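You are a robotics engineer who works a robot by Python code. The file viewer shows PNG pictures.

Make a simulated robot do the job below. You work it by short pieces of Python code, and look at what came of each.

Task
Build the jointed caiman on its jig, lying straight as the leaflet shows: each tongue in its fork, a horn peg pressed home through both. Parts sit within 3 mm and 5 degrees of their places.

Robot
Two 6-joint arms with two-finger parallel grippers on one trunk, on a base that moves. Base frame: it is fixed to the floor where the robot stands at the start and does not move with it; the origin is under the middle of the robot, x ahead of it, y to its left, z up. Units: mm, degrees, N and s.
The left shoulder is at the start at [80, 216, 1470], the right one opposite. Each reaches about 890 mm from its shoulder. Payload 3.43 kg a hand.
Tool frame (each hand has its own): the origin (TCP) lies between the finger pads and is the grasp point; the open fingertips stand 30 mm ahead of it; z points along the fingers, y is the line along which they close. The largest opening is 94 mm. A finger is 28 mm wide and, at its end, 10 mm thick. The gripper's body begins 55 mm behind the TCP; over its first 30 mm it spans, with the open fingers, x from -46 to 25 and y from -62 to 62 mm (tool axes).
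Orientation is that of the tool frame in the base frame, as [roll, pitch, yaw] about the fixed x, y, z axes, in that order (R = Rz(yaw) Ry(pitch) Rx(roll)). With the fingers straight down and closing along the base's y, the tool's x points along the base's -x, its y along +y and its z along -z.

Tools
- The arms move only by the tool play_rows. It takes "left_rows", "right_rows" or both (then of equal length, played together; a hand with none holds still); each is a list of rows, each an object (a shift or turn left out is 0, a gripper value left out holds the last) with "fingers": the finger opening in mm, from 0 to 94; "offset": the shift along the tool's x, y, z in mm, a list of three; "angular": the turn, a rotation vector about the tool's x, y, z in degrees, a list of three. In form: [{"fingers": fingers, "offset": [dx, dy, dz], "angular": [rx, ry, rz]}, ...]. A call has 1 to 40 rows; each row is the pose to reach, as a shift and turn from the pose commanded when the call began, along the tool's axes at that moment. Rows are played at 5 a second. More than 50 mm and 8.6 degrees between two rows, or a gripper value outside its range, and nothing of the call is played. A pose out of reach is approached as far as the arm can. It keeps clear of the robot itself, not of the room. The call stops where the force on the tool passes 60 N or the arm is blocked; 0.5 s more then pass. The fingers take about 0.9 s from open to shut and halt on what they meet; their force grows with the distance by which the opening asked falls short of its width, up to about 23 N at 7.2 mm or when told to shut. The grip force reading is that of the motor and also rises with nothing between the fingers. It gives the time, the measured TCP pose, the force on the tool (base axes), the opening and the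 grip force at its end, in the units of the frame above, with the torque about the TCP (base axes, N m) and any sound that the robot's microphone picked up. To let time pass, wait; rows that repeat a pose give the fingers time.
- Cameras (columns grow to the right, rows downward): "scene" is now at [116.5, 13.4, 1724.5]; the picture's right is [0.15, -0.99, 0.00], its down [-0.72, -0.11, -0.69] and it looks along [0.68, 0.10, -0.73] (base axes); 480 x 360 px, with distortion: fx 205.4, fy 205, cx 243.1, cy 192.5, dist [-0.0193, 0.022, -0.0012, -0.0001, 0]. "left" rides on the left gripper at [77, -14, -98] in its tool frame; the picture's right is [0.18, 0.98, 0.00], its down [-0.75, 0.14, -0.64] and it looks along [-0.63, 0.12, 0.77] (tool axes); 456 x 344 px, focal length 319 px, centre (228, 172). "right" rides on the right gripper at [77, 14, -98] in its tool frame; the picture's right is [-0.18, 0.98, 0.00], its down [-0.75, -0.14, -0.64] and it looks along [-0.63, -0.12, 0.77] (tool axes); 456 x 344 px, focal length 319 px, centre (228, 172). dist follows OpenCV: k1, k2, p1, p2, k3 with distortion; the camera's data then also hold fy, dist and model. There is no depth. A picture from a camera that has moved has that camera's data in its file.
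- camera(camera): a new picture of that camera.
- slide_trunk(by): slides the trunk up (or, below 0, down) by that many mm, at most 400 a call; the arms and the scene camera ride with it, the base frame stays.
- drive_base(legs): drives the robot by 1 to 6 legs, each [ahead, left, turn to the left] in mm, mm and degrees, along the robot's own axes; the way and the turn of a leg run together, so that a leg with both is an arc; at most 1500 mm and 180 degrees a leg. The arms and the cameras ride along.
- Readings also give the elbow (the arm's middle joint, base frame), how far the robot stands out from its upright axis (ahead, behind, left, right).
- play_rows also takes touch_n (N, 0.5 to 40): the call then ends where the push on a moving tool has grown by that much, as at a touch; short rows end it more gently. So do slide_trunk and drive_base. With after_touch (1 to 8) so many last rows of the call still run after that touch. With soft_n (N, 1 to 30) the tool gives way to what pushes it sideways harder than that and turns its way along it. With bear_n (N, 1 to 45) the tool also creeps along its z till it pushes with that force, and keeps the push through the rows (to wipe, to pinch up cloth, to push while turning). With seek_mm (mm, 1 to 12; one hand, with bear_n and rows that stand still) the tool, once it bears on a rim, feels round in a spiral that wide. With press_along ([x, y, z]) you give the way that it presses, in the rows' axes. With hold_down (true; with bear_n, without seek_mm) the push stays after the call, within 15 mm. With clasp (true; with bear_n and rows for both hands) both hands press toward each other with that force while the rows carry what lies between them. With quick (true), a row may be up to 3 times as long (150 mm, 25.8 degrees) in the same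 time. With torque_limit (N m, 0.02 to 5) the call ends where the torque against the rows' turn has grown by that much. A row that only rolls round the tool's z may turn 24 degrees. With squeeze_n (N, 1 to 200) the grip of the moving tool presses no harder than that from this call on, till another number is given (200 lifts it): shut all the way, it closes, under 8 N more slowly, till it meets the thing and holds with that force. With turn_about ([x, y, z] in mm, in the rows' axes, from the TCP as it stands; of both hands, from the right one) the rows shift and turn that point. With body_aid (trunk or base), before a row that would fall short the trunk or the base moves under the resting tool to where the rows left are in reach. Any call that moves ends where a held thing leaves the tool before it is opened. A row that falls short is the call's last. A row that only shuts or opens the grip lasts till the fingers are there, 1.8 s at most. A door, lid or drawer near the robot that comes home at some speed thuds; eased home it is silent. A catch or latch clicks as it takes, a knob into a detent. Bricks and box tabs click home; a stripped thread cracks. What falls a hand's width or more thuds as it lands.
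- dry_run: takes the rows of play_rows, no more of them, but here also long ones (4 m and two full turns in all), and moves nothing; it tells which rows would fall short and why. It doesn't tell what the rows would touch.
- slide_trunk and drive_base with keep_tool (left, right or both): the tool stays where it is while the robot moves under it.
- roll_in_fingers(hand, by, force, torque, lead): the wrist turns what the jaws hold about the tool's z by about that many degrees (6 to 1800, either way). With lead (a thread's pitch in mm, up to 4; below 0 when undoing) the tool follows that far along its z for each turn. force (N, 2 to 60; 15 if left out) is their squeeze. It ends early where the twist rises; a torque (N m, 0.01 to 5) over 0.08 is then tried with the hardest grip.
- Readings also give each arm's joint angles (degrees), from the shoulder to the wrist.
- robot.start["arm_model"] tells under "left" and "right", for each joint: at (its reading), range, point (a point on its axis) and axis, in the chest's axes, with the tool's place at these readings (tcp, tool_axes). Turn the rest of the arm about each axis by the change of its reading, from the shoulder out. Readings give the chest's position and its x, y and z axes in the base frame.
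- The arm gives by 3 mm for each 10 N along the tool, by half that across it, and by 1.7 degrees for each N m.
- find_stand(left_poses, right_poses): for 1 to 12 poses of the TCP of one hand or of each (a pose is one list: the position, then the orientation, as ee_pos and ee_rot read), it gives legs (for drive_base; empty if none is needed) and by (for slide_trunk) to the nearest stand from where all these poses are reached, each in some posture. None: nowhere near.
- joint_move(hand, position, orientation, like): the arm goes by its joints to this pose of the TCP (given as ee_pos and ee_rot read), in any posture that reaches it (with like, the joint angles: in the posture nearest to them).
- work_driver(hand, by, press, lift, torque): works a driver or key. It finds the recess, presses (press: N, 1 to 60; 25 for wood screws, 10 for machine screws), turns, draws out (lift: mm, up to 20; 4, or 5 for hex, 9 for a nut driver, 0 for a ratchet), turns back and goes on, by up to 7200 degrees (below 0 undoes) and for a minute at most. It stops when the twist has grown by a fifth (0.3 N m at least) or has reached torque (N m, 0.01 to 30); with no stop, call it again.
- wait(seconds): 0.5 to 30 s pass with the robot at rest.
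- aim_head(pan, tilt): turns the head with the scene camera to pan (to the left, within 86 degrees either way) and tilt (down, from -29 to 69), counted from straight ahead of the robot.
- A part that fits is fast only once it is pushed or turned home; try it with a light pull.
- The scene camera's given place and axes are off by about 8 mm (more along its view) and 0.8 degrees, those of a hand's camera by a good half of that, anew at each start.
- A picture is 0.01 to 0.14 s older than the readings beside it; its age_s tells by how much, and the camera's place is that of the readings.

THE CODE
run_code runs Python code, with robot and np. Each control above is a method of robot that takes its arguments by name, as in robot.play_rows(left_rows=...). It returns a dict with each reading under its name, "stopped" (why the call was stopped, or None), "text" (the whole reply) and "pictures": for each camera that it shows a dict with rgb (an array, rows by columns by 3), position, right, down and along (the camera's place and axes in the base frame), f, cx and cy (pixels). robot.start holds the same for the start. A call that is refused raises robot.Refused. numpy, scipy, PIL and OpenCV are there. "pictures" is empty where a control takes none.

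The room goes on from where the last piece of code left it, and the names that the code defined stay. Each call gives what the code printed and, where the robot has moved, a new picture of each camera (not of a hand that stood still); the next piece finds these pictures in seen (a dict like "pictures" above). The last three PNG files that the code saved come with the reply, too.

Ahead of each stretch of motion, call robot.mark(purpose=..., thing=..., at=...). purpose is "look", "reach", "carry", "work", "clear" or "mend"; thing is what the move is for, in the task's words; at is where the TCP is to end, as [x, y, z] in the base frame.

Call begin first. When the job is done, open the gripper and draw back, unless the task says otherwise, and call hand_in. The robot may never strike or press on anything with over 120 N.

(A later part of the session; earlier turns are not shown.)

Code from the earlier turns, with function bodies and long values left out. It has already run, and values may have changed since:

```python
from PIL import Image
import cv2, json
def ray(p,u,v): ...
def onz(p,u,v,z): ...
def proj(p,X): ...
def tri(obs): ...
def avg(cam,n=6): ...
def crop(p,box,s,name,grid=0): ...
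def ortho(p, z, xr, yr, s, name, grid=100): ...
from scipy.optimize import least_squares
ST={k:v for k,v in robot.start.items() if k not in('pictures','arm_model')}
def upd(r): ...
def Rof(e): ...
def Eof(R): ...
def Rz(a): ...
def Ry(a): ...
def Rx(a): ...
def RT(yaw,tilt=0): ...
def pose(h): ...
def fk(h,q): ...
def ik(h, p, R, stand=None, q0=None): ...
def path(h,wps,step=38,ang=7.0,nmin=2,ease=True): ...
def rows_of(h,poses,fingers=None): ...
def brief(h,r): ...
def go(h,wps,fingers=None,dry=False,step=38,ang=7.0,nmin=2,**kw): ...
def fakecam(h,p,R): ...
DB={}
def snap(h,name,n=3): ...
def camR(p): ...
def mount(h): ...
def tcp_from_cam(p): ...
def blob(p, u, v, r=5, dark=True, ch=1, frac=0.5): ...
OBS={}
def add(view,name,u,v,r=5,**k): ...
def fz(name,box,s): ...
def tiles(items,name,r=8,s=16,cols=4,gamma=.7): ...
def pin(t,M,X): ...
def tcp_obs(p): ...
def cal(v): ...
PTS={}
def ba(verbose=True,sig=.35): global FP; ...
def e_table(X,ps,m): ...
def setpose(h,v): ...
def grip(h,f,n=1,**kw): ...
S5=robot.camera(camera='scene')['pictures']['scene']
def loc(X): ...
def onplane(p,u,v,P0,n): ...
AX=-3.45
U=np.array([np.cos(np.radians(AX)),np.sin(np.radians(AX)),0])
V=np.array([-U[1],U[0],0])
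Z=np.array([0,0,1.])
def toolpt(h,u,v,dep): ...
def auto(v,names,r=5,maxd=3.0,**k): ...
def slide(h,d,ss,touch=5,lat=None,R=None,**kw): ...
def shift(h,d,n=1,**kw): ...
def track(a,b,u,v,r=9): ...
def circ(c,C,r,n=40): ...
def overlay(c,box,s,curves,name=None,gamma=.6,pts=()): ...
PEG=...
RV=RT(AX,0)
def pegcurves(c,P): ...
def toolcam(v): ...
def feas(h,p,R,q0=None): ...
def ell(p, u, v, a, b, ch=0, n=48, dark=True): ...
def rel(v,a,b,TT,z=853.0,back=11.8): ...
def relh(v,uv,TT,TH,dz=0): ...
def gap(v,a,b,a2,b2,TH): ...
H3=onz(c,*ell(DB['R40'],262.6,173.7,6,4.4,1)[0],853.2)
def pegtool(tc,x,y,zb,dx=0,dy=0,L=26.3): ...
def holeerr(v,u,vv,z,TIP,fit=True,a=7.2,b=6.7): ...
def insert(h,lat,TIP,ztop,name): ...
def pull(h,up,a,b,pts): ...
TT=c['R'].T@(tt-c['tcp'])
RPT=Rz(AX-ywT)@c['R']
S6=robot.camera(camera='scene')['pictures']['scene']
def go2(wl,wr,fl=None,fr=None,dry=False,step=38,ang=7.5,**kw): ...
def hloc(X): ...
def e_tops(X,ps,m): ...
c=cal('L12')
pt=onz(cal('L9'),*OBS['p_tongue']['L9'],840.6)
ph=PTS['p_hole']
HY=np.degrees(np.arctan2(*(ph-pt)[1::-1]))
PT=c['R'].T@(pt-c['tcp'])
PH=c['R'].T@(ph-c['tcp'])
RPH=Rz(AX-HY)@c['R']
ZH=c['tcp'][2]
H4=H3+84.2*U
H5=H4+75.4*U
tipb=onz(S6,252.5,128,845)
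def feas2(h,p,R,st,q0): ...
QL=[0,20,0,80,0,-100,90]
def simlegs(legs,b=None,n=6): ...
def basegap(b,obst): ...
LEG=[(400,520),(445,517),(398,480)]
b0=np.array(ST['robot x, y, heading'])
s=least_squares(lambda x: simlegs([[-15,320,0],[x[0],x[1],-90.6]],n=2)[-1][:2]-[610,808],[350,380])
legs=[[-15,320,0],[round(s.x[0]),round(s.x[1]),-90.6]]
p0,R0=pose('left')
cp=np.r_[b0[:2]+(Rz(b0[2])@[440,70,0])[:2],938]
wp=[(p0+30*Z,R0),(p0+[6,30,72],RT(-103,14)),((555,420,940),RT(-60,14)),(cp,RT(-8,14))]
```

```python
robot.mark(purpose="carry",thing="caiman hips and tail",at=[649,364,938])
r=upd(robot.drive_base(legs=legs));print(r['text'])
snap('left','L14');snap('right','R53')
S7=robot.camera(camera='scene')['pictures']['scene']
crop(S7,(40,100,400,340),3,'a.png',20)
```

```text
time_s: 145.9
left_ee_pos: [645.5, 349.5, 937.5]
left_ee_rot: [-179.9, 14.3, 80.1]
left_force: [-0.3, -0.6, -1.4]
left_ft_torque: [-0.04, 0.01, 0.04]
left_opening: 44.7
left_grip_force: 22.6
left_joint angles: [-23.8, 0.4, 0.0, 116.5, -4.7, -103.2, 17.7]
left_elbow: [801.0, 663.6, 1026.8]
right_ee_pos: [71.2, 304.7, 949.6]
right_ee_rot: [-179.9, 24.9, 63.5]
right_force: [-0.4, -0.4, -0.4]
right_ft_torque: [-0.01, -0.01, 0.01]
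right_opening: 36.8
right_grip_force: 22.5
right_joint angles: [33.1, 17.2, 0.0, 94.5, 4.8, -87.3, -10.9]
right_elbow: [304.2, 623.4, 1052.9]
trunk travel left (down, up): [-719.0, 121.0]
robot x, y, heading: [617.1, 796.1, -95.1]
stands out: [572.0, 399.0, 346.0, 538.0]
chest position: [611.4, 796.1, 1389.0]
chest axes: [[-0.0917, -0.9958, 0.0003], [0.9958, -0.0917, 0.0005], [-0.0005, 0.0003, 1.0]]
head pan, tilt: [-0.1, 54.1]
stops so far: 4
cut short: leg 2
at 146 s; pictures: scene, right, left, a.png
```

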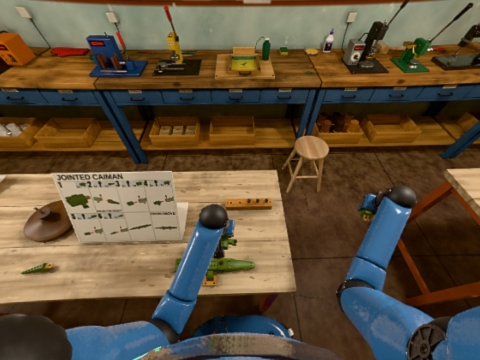

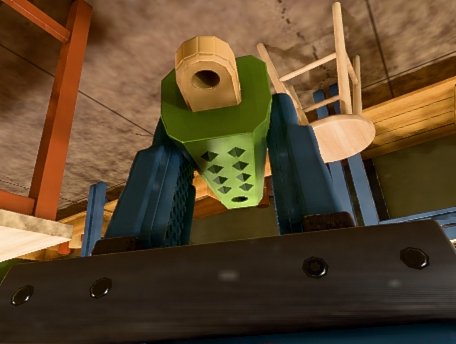

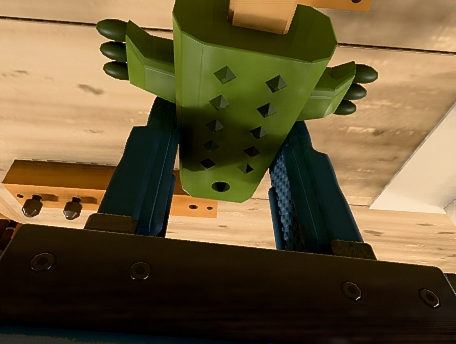

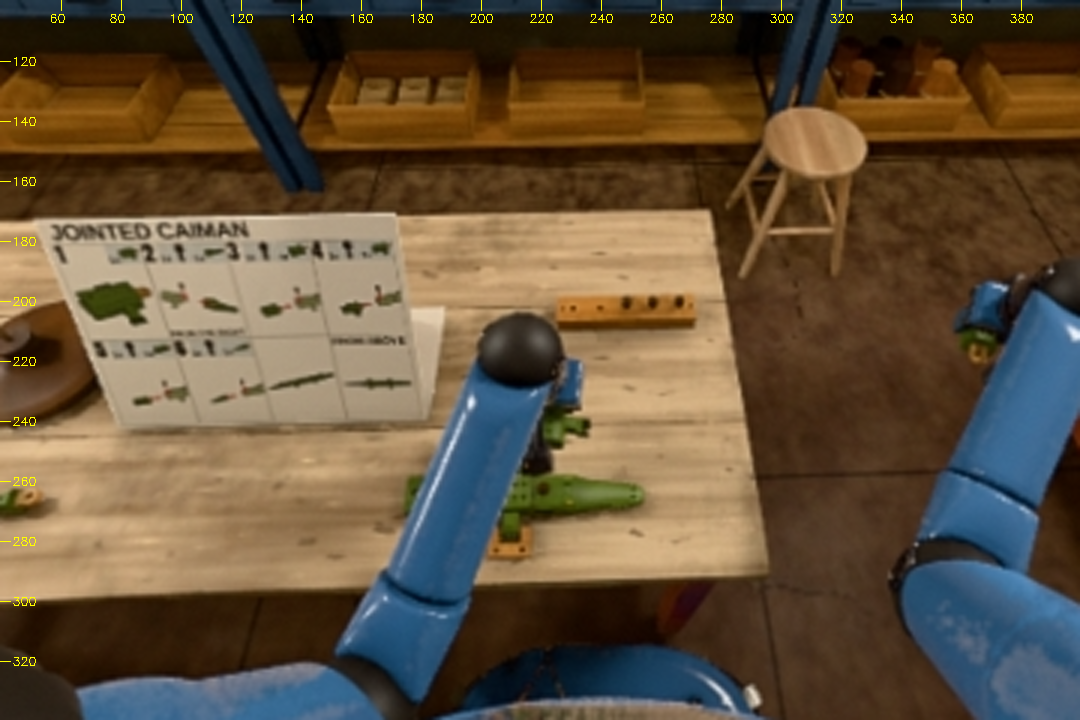

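```python
c=cal('L14');cr=cal('R41')
rh=onz(cr,240,167,849.5);rs=onz(cr,244.3,188.3,849.5);print(rh,rs)
q=proj(c,[rh,rs,PTS['jB'],PTS['jA']]);print(q)
overlay(c,(0,150,240,240),5,pegcurves(c,PEG[3])+pegcurves(c,PEG[4]),'a.png',gamma=.9,pts=q)
Pm=H3-RPH@PT;Pm[2]=ZH;print(Pm)
setpose('left','L14')
wp=[((735,385,928),RT(-62,14)),((850,412,912),RT(-18,14)),(Pm+30*U+32*Z,RPH),(Pm+30*U+5*Z,RPH)]
for w in wp: print(w[0],ik('left',*w),proj(fakecam('left',np.array(w[0]),w[1]),H3))
go('left',wp,dry=True)
```

```text
[606.13 163.69 849.5 ] [623.62 162.71 849.5 ]
[[192.8  206.86]
 [209.65 207.91]
 [357.78  -1.97]
 [299.43  -6.49]]
[883.4  422.36 856.48]
(735, 385, 928) (array([ -17.71,   -7.66,    0.  ,  122.86,  -11.24, -105.97,   46.83]), 0.0, array([ 829.2 ,  708.21, 1025.14])) [[388.2   84.91]]
(850, 412, 912) (array([   0.46,  -11.72,    0.  ,  123.6 ,  -14.33, -108.05,   71.72]), 0.0, array([ 827.74,  734.8 , 1026.88])) [[256.56  -1.33]]
[913.34 420.55 888.48] (array([  13.25,  -11.76,    0.  ,  119.31,  -14.09, -104.15,   74.71]), 0.0, array([ 819.39,  734.76, 1026.9 ])) [[ 315.36 -236.82]]
[913.34 420.55 861.48] (array([ 13.25, -12.4 ,   0.  , 114.98, -13.84, -99.32,  75.93]), 0.0, array([ 818.82,  738.78, 1027.34])) [[ 334.56 -230.42]]
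16 every row is in reach
at 146 s; pictures: scene, a.png
```

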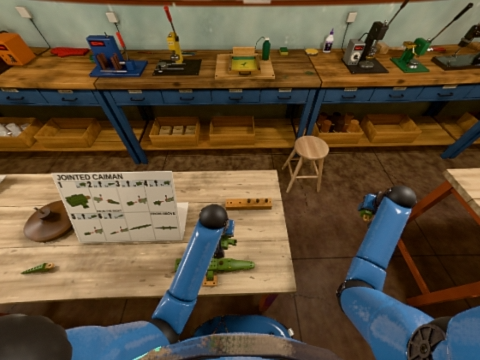

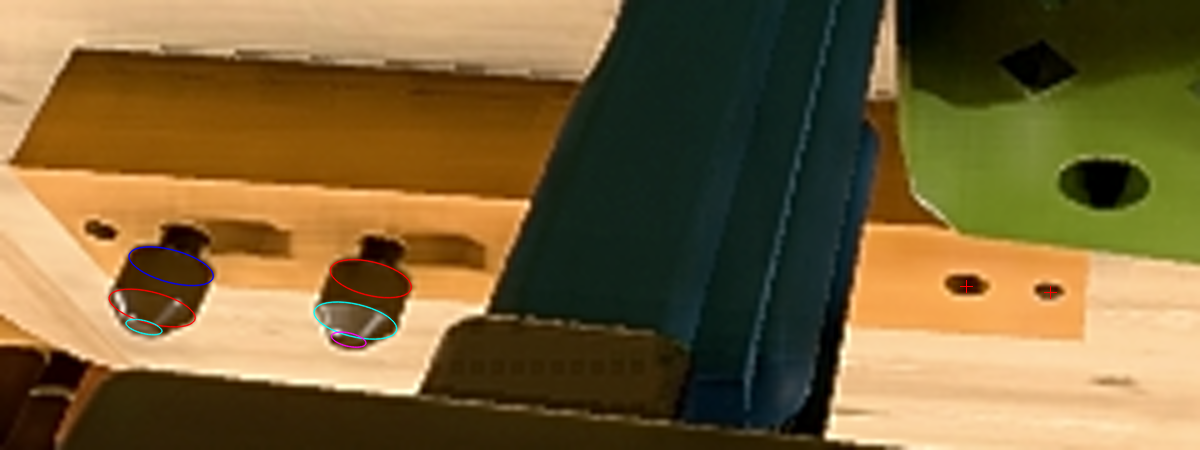

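```python
robot.mark(purpose="carry",thing="caiman hips",at=Pm.tolist())
go('left',[((738,383,928),RT(-68,14))])
p=snap('left','L15');c=cal('L15');print(proj(c,H3))
overlay(c,(330,20,456,170),7,[circ(c,H3,4.2)],'a.png',gamma=.9);
```

```text
left t 147.4 pos [737.9, 382.7, 927.6] rot [-179.8, 14.0, 112.1] F [0.4, 0.2, -0.8] T [-0.01, 0.01, -0.03] open 44.7 grip 23.0 stopped: None
   | left joints allow a turn about the tool's z of: [210.0, -130.0]
[[397.27  71.16]]
at 147 s; pictures: scene, left, a.png
```

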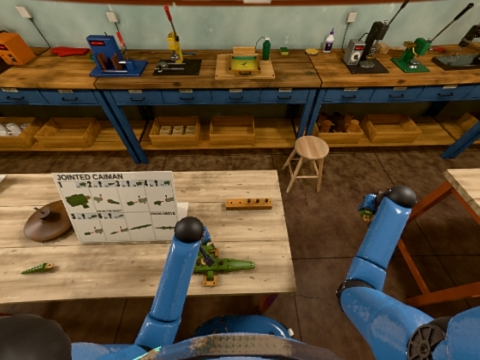

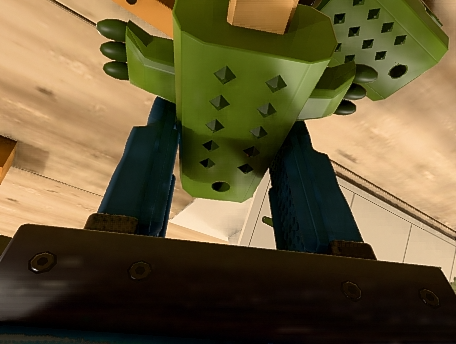

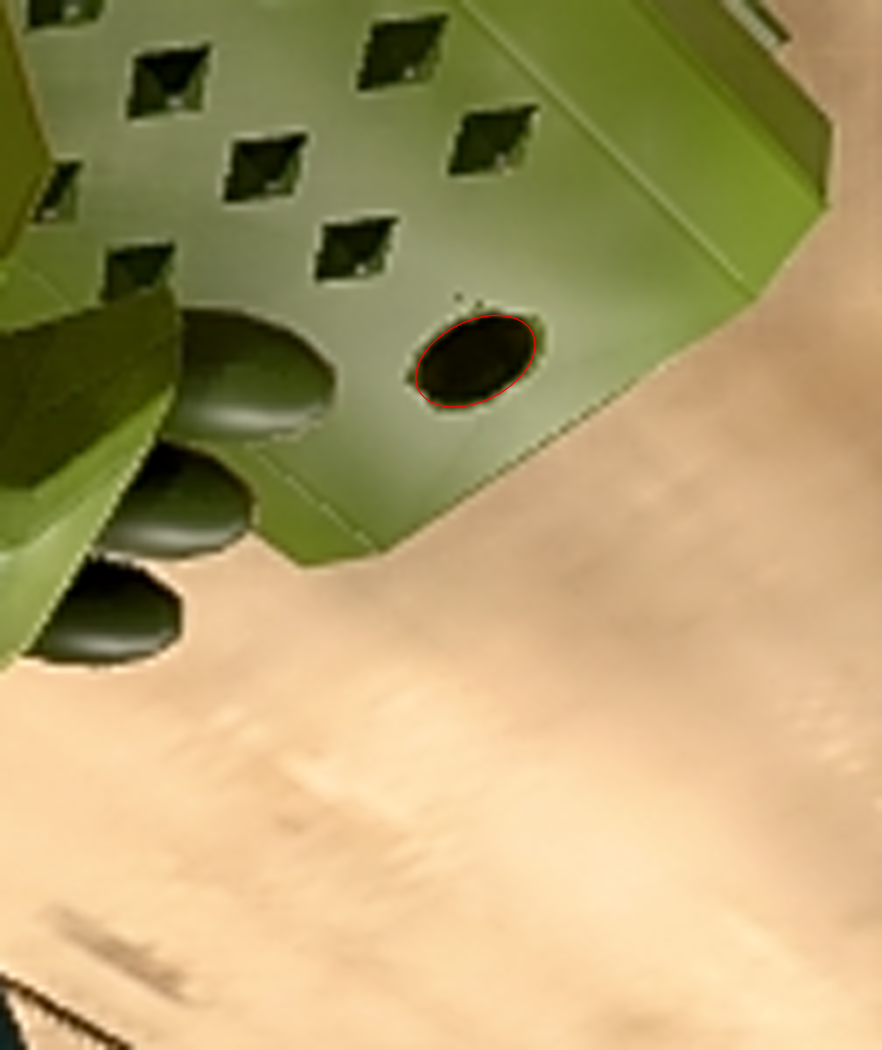

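```python
c=cal('L15');A,B=onz(c,384,98.3,853),onz(c,437.3,62,853);print(A,B,np.degrees(np.arctan2(*(B-A)[1::-1]))-90)
setpose('left','L15')
go('left',[((852,412,914),RT(-18,14)),(Pm+31*U+32*Z,RPH),(Pm+31*U+5*Z,RPH)],step=30)
p=snap('left','L16');c=cal('L16');T=c['tcp']+c['R']@PT;print(c['tcp'],Eof(c['R']),'dU',(T-H3)@U,'dV',(T-H3)@V)
setpose('left','L16');h=c['tcp'][2]-ZH
r=slide('left',-Z,[h-3.4,h-2,h-1,h-.2,h+.6,h+1.4,h+2.2,h+3],touch=2,lat=-((T-H3)@V)*V*.7-1.5*U,R=RPH)
p=snap('left','L17');c=cal('L17');T=c['tcp']+c['R']@PT;print(c['tcp'],Eof(c['R']),'dU',(T-H3)@U,'dV',(T-H3)@V,ell(p,220.4,186.3,9.2,5.2,1))
```

```text
[825.8  410.26 853.  ] [827.54 441.1  853.  ] -3.2268306040759995
left t 150.2 pos [915.6, 420.1, 862.6] rot [179.9, 14.3, 176.6] F [-0.7, -0.6, -1.3] T [0.01, 0.01, 0.02] open 44.7 grip 22.9 stopped: None
   | left joints allow a turn about the tool's z of: [240.0, -90.0]
[915.59 420.18 862.4 ] [179.98  14.36 176.74] dU 32.37044782539911 dV -0.23266494561401824
left t 151.7 pos [914.0, 420.9, 857.8] rot [-179.8, 13.7, 176.7] F [-0.5, -0.1, 0.4] T [0.02, -0.01, 0.04] open 44.7 grip 22.5 stopped: stopped in row 5 (left hand): the force on the tool changed by as much as was asked; the commanded pose now lies on the row's line, as far along as the tool got
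   | left joints allow a turn about the tool's z of: [240.0, -90.0]
   | stopped in row 5 (left hand): the force on the tool changed by as much as was asked; the commanded pose now lies on the row's line, as far along as the tool got
[914.19 420.77 857.19] [-179.74   13.82  176.82] dU 30.791725965997884 dV 0.18103273792138175 (array([220.28, 186.56]), 10.366667747497559, 19.152860641479492)
at 152 s; pictures: scene, left
```

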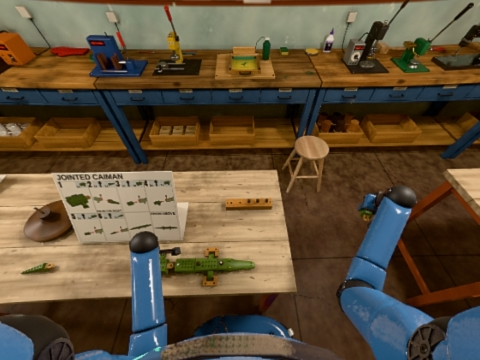

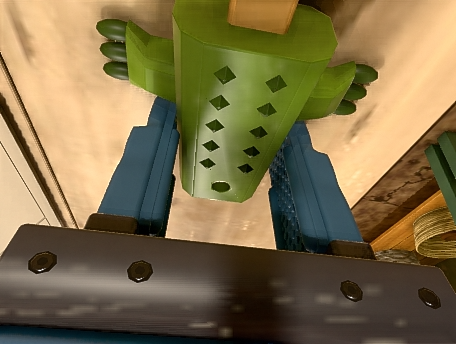

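```python
setpose('left','L17');D=30.8-2
r=slide('left',-U,[3,6,8.5,11,14,18,22,D-3,D-1.5,D],touch=4)
p=snap('left','L18');c=cal('L18');T=c['tcp']+c['R']@PT;print(c['tcp'],Eof(c['R']),'dU',(T-H3)@U,'dV',(T-H3)@V)
crop(p,(165,0,355,110),6,'a.png',10)
```

```text
left t 154.0 pos [884.7, 422.3, 857.6] rot [-179.8, 13.7, 176.7] F [0.6, -0.4, -0.7] T [0.02, -0.05, -0.02] open 44.7 grip 23.1 stopped: None
   | left joints allow a turn about the tool's z of: [250.0, -90.0]
[884.48 422.   856.79] [-179.68   13.75  176.78] dU 1.0365419881765399 dV -0.3290396093419277
at 154 s; pictures: scene, left, a.png
```

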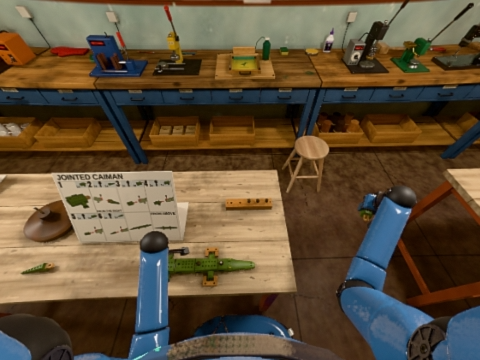

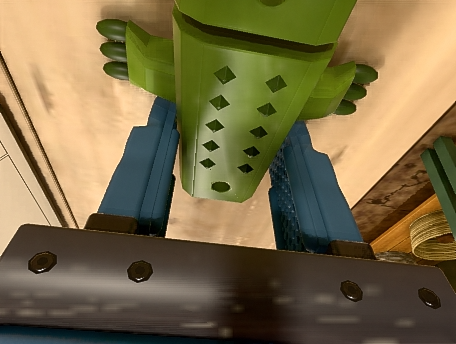

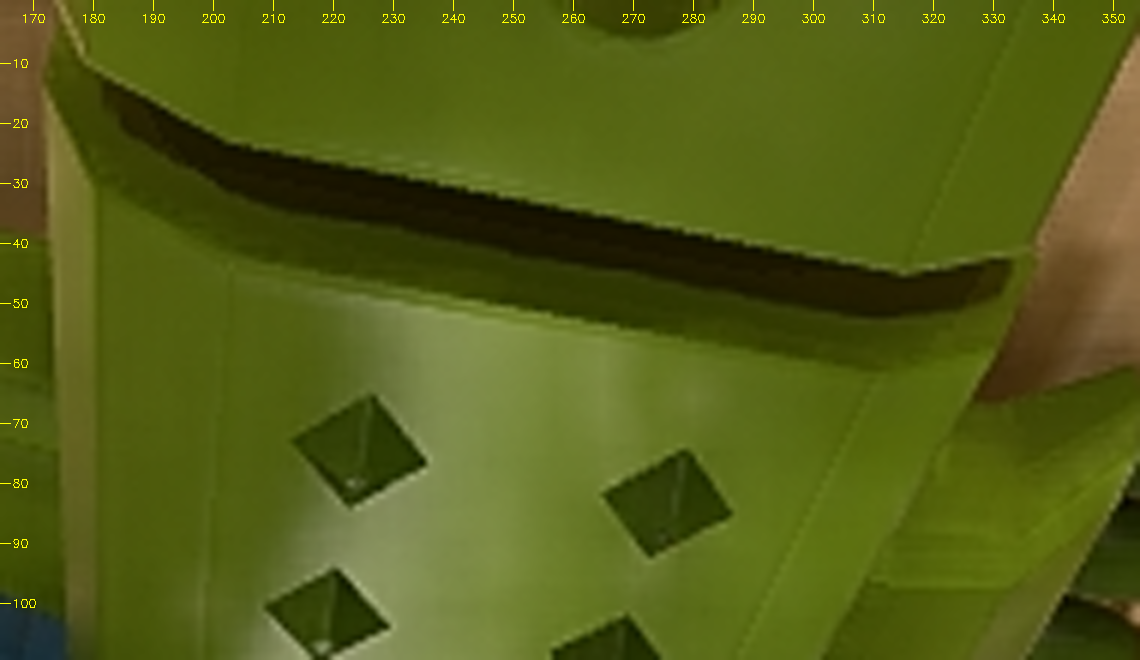

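```python
g,l=gap('L18',(203,23.3),(315.3,45.3),(203.3,42.3),(310,61.5),PH)
setpose('left','L18')
if g>3.4:
    slide('left',-U,[(g-3.0)*.4,(g-3.0)*.8],touch=4,lat=-l*V*.5)
p=snap('left','L19')
crop(p,(165,0,355,110),6,'a.png',10)
```

```text
gap 5.15 lateral 0.59 widths 30.4 30.3 yaws -3.6 -3.1
left t 154.8 pos [883.7, 423.2, 858.3] rot [-179.6, 13.8, 176.9] F [-0.3, -0.4, -1.2] T [-0.07, -0.05, 0.01] open 44.7 grip 22.8 stopped: None
   | left joints allow a turn about the tool's z of: [250.0, -90.0]
at 155 s; pictures: scene, a.png
```

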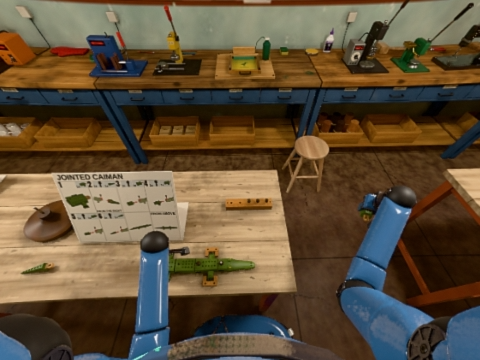

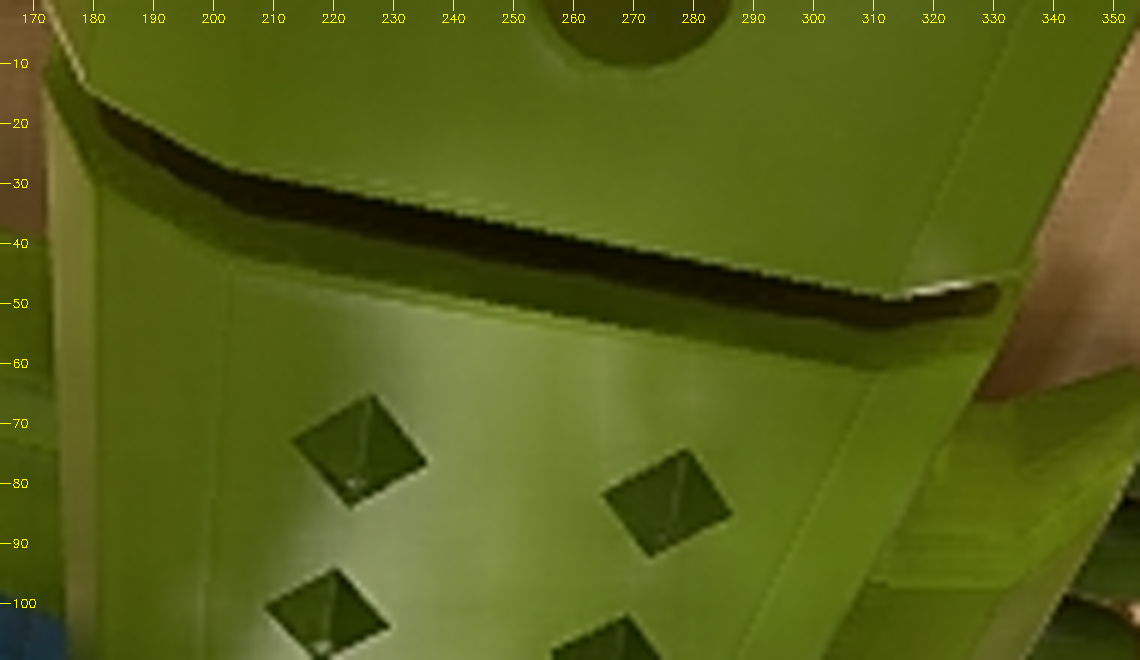

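```python
g,l=gap('L19',(202.7,27.7),(313.7,49.5),(203.3,42.3),(310,61.5),PH)
PEG[2]=np.array([526.6,168.4,856.2]);PEG[3]=np.array([486.5,170.6,856.2]);PEG[4]=np.array([446.5,172.9,856.2])
print(feas('left',PEG[2]+32*Z,RV),feas('left',H3+68*Z,RV),feas('left',H3+30*Z,RV),ST['chest position'])
setpose('left','L19');p0,R0=pose('left')
rows=rows_of('left',[(p0-.7*U-.5*V-.3*Z,R0)]*3);rows[2]['fingers']=60.
robot.mark(purpose="clear",thing="caiman hips",at=[835,415,918])
r=upd(robot.play_rows(left_rows=rows));brief('left',r)
snap('left','L20');setpose('left','L20');p0,R0=pose('left')
go('left',[(p0+np.array([0,0,36]),RT(AX,12)),((830,418,916),RV)],step=28,ang=6)
p=snap('left','L21')
crop(p,(130,0,330,230),5,'a.png',10)
```

```text
gap 3.91 lateral 0.54 widths 30.4 30.2 yaws -3.6 -2.9
(1200, 1400) (1390, 1500) (1350, 1500) [612.2, 794.9, 1387.8]
left t 155.8 pos [883.2, 421.4, 857.1] rot [-179.8, 13.8, 176.9] F [0.3, -0.8, 0.1] T [0.01, -0.02, 0.02] open 59.5 grip 0.0 stopped: None
   | left_mean force: [0.24, 0.26, -0.17]
   | right_mean force: [-0.07, 0.2, -0.82]
   | left joints allow a turn about the tool's z of: [250.0, -90.0]
left t 157.2 pos [829.7, 417.4, 916.9] rot [179.8, 0.0, 176.2] F [-0.8, -0.7, 0.4] T [-0.01, 0.03, 0.02] open 59.5 grip 0.0 stopped: None
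   | left joints allow a turn about the tool's z of: [250.0, -80.0]
at 157 s; pictures: scene, left, a.png
```

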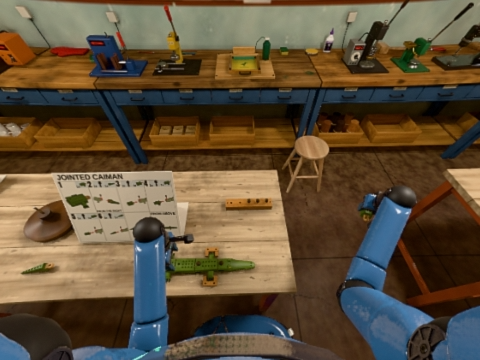

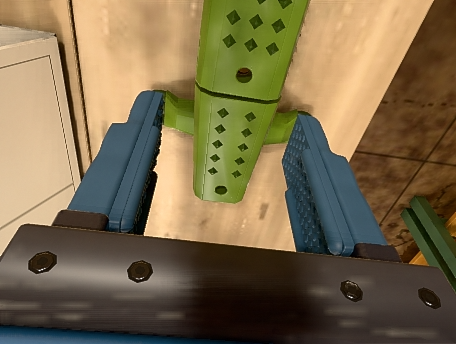

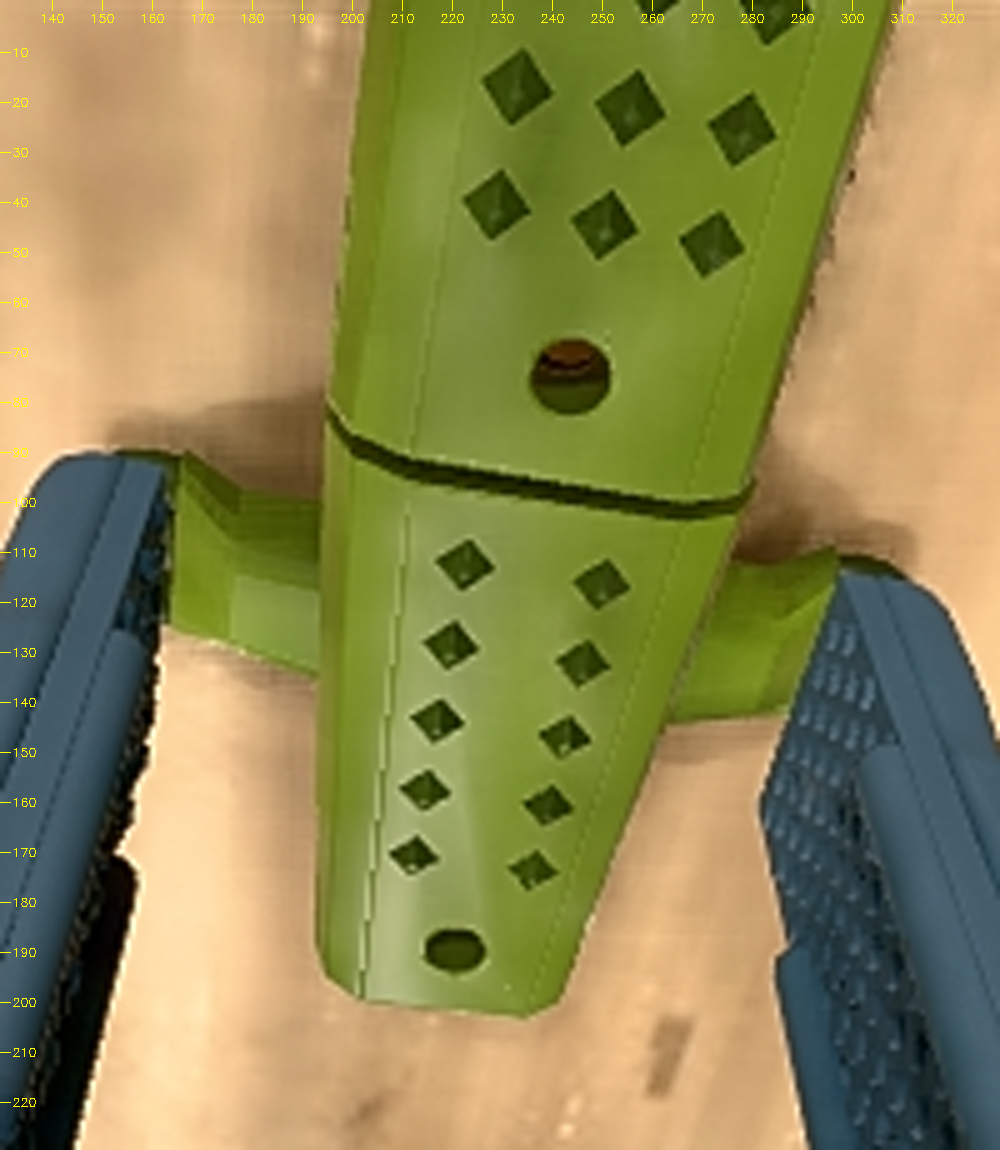

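```python
c=cal('L21');H3b=onz(c,*ell(DB['L21'],243.3,74.5,8,7.6,1)[0],853.2);H4=onz(c,*ell(DB['L21'],220.3,189.3,6.2,4.5,1)[0],853.2);print(H3b,H4,np.degrees(np.arctan2(*(H4-H3b)[1::-1])),np.linalg.norm(H4-H3b))
gap('L21',(211,91.2),(267,100),(211,95.2),(265.5,103.7),np.array([0,0,63.5]))
H4=H4+(H3-H3b)/2;H3=(H3+H3b)/2
g=PEG[2]+32.5*Z
setpose('left','L21')
robot.mark(purpose="reach",thing="horn peg",at=g.tolist())
wp=[((720,345,922),RV),((575,212,930),RV),(g+[4,4,30],RV),(g+11*Z,RV)]
go('left',wp,dry=True)
go('left',wp,fingers=30,step=34)
p=snap('left','L22');c=cal('L22');print(c['tcp'],Eof(c['R']))
overlay(c,(160,0,290,160),7,pegcurves(c,PEG[2])+pegcurves(c,PEG[3]),'a.png');
```

```text
[815.56 425.38 853.2 ] [899.4  421.24 853.2 ] -2.831452755491338 83.95164495275056
gap 2.36 lateral 0.03 widths 31.4 30.9 yaws -3.5 -3.5
12 every row is in reach
left t 160.5 pos [527.4, 167.5, 902.8] rot [-179.7, -0.2, 176.8] F [1.2, 0.4, 0.1] T [0.0, -0.01, 0.0] open 29.6 grip 0.0 stopped: None
   | left joints allow a turn about the tool's z of: [280.0, -50.0]
[527.09 167.56 901.88] [-179.8    -0.22  176.79]
at 160 s; pictures: scene, left, a.png
```

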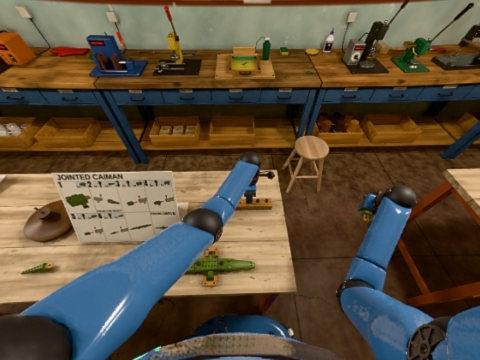

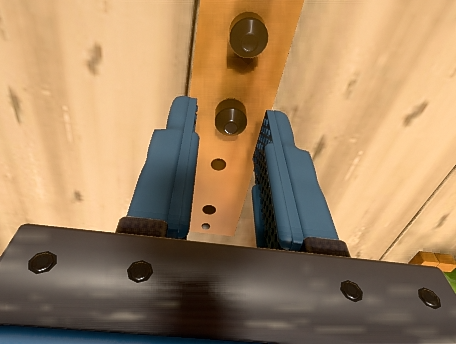

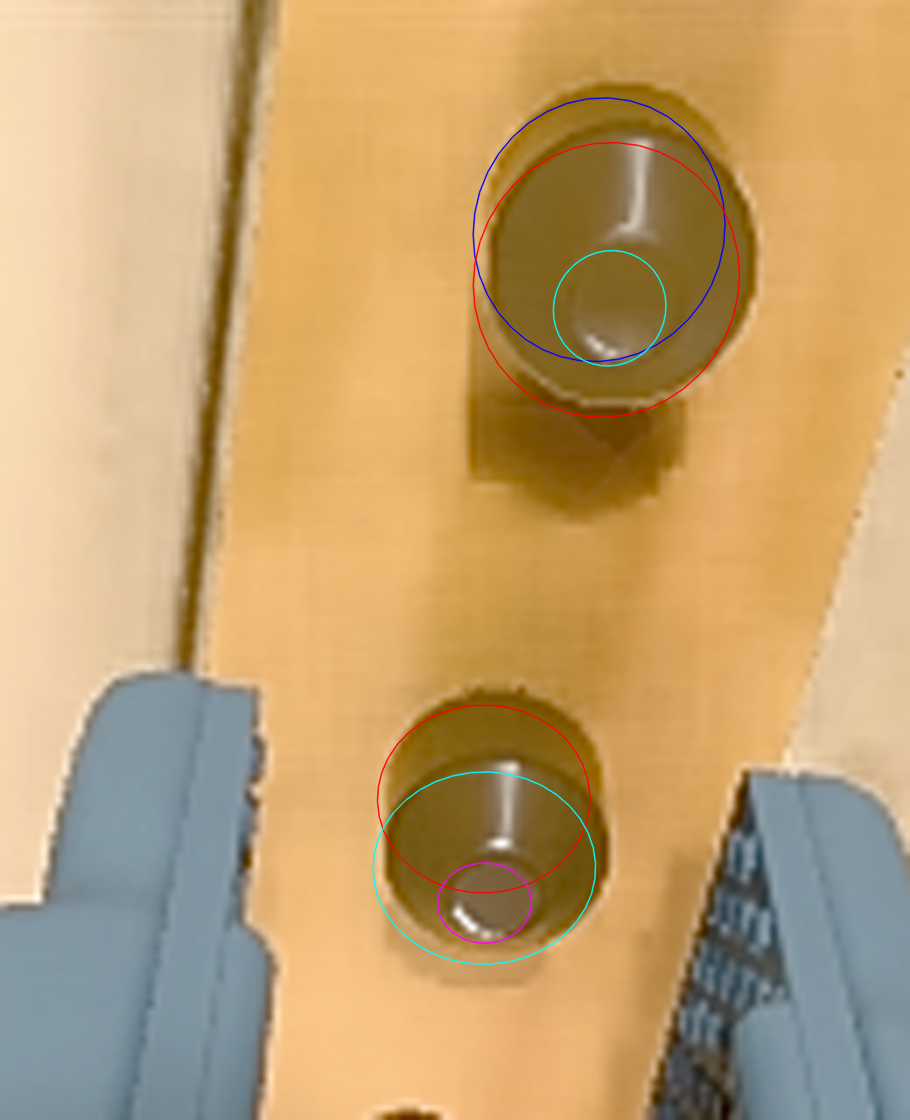

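```python
setpose('left','L22')
go('left',[((525.9,169.0,889.2),RV)],step=6)
p=snap('left','L23');c=cal('L23');print(c['tcp'])
assert abs(c['tcp'][2]-889)<1.8
grip('left',0)
snap('left','L24')
robot.mark(purpose="carry",thing="horn peg",at=[H3[0],H3[1],936])
r=upd(robot.slide_trunk(by=42));brief('left',r)
snap('left','L25');setpose('left','L25');p0,_=pose('left')
wp=[(p0+[35,25,10],RV),((760,385,944),RV),((H3[0]-10,H3[1]-7,942),RV),((H3[0],H3[1],936),RV)]
go('left',wp,dry=True)
go('left',wp,step=32)
p=snap('left','L26');c=cal('L26');print(c['tcp'],Eof(c['R']))
overlay(c,(195,60,260,160),10,[circ(c,H3,4.2)]+pegtool(toolcam('L26'),0,0,33,0,0),'a.png');
```

```text
left t 161.7 pos [525.7, 169.9, 889.7] rot [179.8, 0.2, 176.3] F [-0.3, 0.5, -0.2] T [0.01, -0.01, -0.02] open 29.6 grip 0.0 stopped: None
   | left joints allow a turn about the tool's z of: [280.0, -50.0]
[525.78 169.57 889.2 ]
left t 162.4 pos [527.8, 169.6, 888.2] rot [179.8, 0.2, 176.3] F [0.5, 0.1, 0.3] T [-0.01, -0.02, -0.03] open 14.9 grip 23.2 stopped: None
   | left_mean force: [-0.34, 0.05, -0.24]
   | right_mean force: [-0.03, 0.15, -0.53]
   | left joints allow a turn about the tool's z of: [280.0, -50.0]
left t 163.6 pos [525.6, 169.6, 930.1] rot [179.7, 0.2, 176.3] F [0.9, -0.6, -0.2] T [-0.03, 0.0, 0.0] open 14.9 grip 23.3 stopped: None
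12 every row is in reach
left t 166.8 pos [816.4, 428.0, 935.9] rot [-179.9, -0.1, 176.7] F [-0.3, 0.1, -1.0] T [-0.02, 0.04, 0.01] open 14.9 grip 23.1 stopped: None
   | left joints allow a turn about the tool's z of: [260.0, -80.0]
[816.91 429.05 935.26] [-179.88   -0.06  176.69]
at 167 s; pictures: scene, right, left, a.png
```

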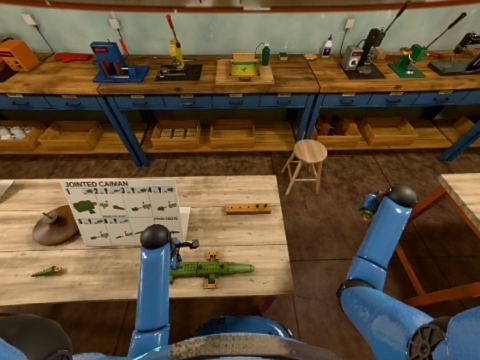

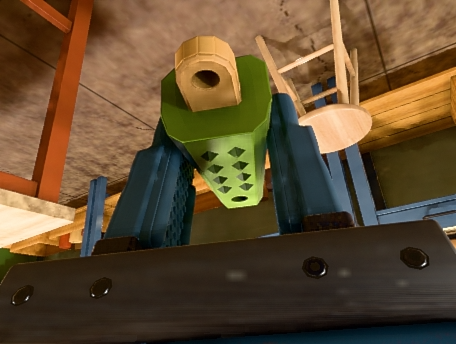

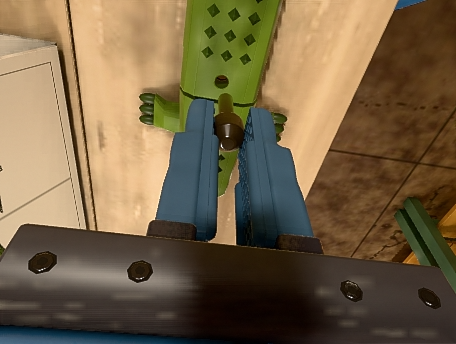

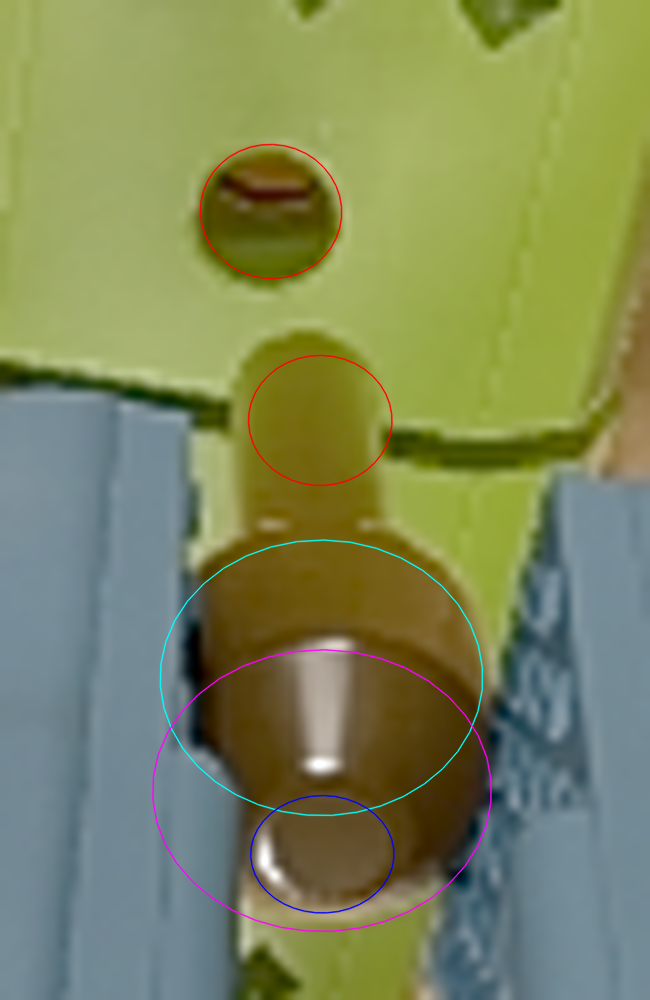

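```python
tc=toolcam('L26');a=onz(tc,225.0,99.1,59.3);b=onz(tc,226.7,125.6,33);print(a,b)
TIP=a+(a-b)/26.3*3.7;print(TIP)
H=holeerr('L26',221.2,81.3,853.2,TIP)
setpose('left','L26')
go('left',[(H-.2*U+5.5*Z-RV@TIP,RV)],step=6)
p=snap('left','L27');c=cal('L27');print(c['tcp'],Eof(c['R']),'tip',c['tcp']+c['R']@TIP)
overlay(c,(195,60,260,130),14,[circ(c,H,4.2),circ(c,c['tcp']+c['R']@a,3.9)],'a.png');print(proj(c,H))
```

```text
[ 1.33 -1.05 59.3 ] [ 1.16 -0.16 33.  ]
[ 1.35 -1.17 63.  ]
px [221.08  81.53] hole [815.98 425.59 853.2 ] tip [815.42 427.82 872.26] hole-tip [  0.56  -2.23 -19.06]
left t 167.8 pos [815.6, 425.0, 921.1] rot [-179.8, 0.0, 176.7] F [-0.2, 0.2, -0.9] T [-0.01, 0.04, 0.0] open 14.9 grip 22.9 stopped: None
   | left joints allow a turn about the tool's z of: [260.0, -80.0]
[815.88 424.31 920.83] [-179.87   -0.01  176.67] tip [814.44 423.08 857.83]
[[228.94  95.03]]
at 168 s; pictures: scene, left, a.png
```

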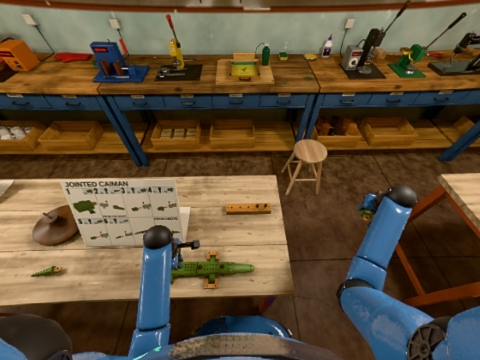

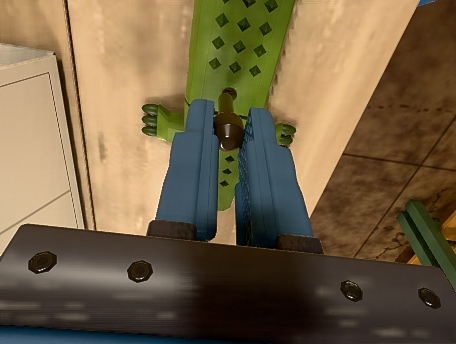

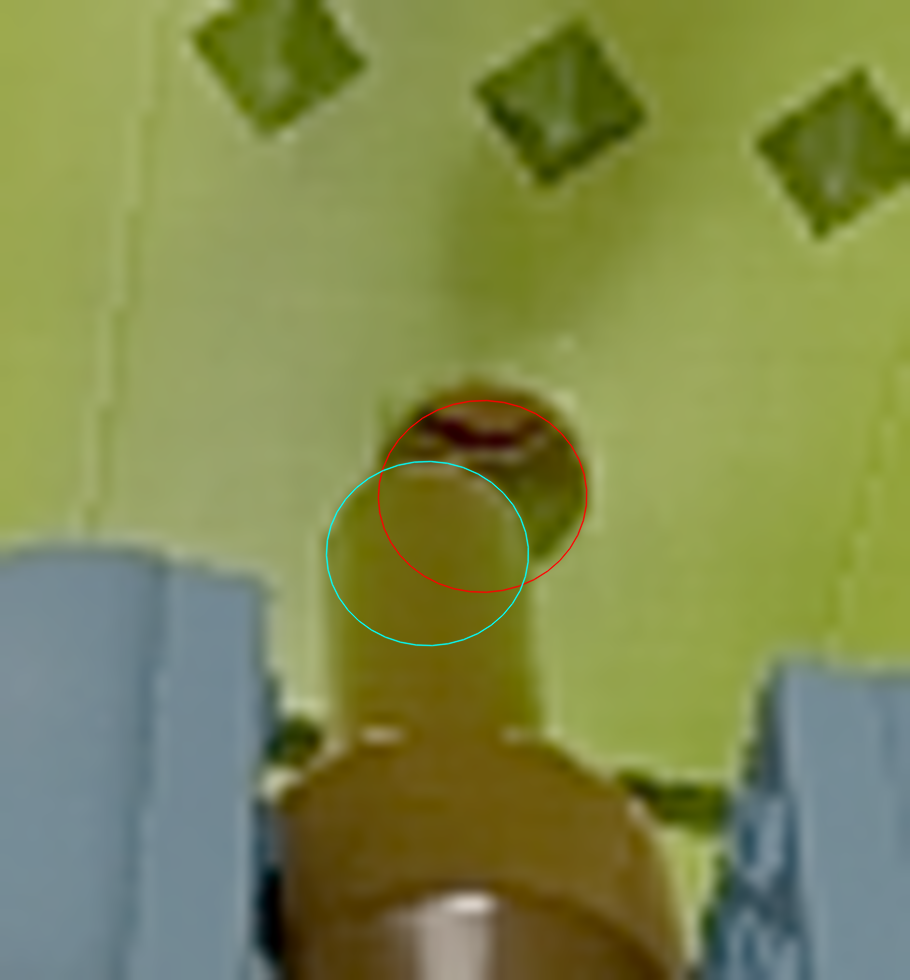

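```python
H=holeerr('L27',229.0,93.9,853.2,TIP,fit=False)
setpose('left','L27')
shift('left',[.5,1.5,-2.2],n=2)
p=snap('left','L28');c=cal('L28');print(c['tcp'],Eof(c['R']),'tip',c['tcp']+c['R']@TIP)
overlay(c,(195,60,260,130),14,[circ(c,H,4.2),circ(c,c['tcp']+c['R']@a,3.9)],'a.png');print(proj(c,H))
```

```text
px (229.0, 93.9) hole [815.29 425.55 853.2 ] tip [814.44 423.08 857.83] hole-tip [ 0.85  2.46 -4.63]
left t 168.7 pos [818.0, 426.0, 920.1] rot [-179.9, -0.1, 176.7] F [-0.9, -0.1, -0.7] T [-0.02, 0.01, 0.01] open 14.9 grip 23.0 stopped: None
   | left joints allow a turn about the tool's z of: [260.0, -80.0]
[817.8  425.96 918.9 ] [-179.93   -0.03  176.69] tip [816.34 424.79 855.9 ]
[[226.37  92.02]]
at 169 s; pictures: scene, a.png
```

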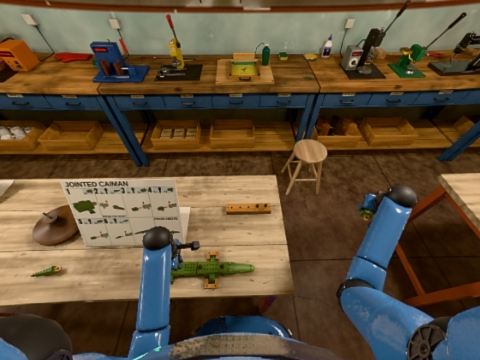

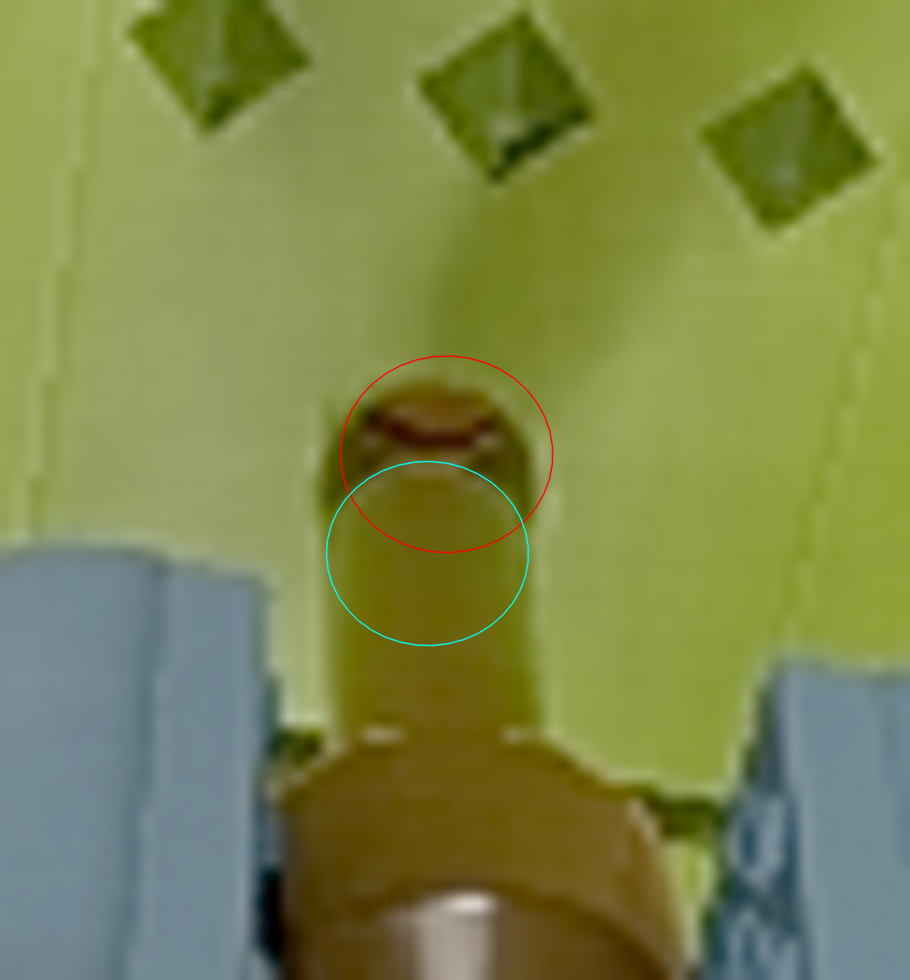

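```python
H=holeerr('L28',225.0,94.1,853.2,TIP,fit=False)
setpose('left','L28')
robot.mark(purpose="work",thing="horn peg",at=[817,425.7,886])
r=insert('left',[0,-.2,0],TIP,853.2,'')
p=snap('left','L29');c=cal('L29');print(c['tcp'],Eof(c['R']))
```

```text
px (225.0, 94.1) hole [816.62 424.93 853.2 ] tip [816.34 424.79 855.9 ] hole-tip [ 0.28  0.14 -2.7 ]
left t 171.0 pos [817.0, 425.0, 901.4] rot [-179.8, 0.1, 176.7] F [-0.2, -0.8, 3.7] T [-0.01, -0.03, 0.04] open 14.9 grip 22.9 stopped: None
   | left joints allow a turn about the tool's z of: [260.0, -80.0]
left t 173.6 pos [817.2, 423.6, 884.3] rot [-179.6, 0.1, 176.7] F [2.3, 2.3, 25.1] T [0.16, 0.03, -0.01] open 15.0 grip 22.9 stopped: None
   | left joints allow a turn about the tool's z of: [260.0, -80.0]
   | heard: snap
[816.78 424.27 883.09] [-179.59    0.12  176.75]
at 174 s; pictures: scene, left
```

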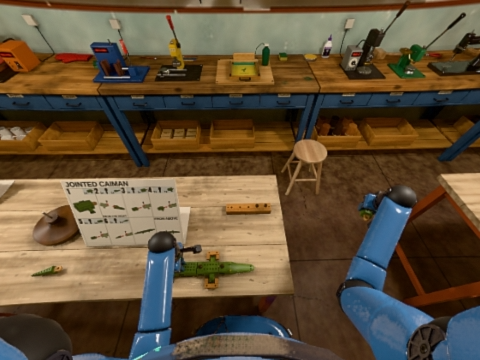

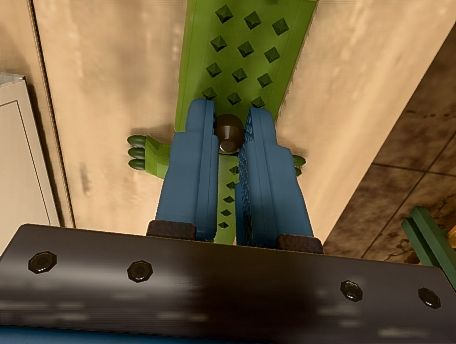

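```python
robot.mark(purpose="work",thing="horn peg",at=[816.8,424.8,886.5])
pull('left',11.0,'L29','L30',[('belly diamond',213,69),('belly diamond',264,81),('hips diamond',229,199),('hips toes',140,152),('leaflet corner',24,76),('table',395,120),('peg',229,135)])
crop(DB['L30'],(150,30,310,230),4,'a.png');a=Image.open('a.png');crop(DB['L29'],(150,30,310,230),4,'a.png');Image.fromarray(np.hstack([np.array(Image.open('a.png')),np.array(cv2.resize(DB['L30']['rgb'][30:230,150:310],None,fx=4,fy=4,interpolation=cv2.INTER_CUBIC))])).save('a.png')
```

```text
left t 175.1 pos [816.7, 424.9, 885.7] rot [-179.9, 0.1, 176.6] F [1.8, 0.1, -1.6] T [0.0, -0.12, 0.02] open 14.8 grip 22.8 stopped: None
   | left_mean force: [1.9, -0.35, -1.33]
   | right_mean force: [0.05, -0.25, -0.57]
   | left joints allow a turn about the tool's z of: [260.0, -80.0]
[816.78 424.27 883.09] [816.76 425.3  885.05]
belly diamond [-0.11 -0.79]
belly diamond [-0.18 -1.37]
hips diamond [-0.97 -1.03]
hips toes [-1.32 -1.57]
leaflet corner [-1.59 -1.12]
table [-4.25 -1.24]
peg [0.15 0.07]
at 175 s; pictures: scene, a.png
```

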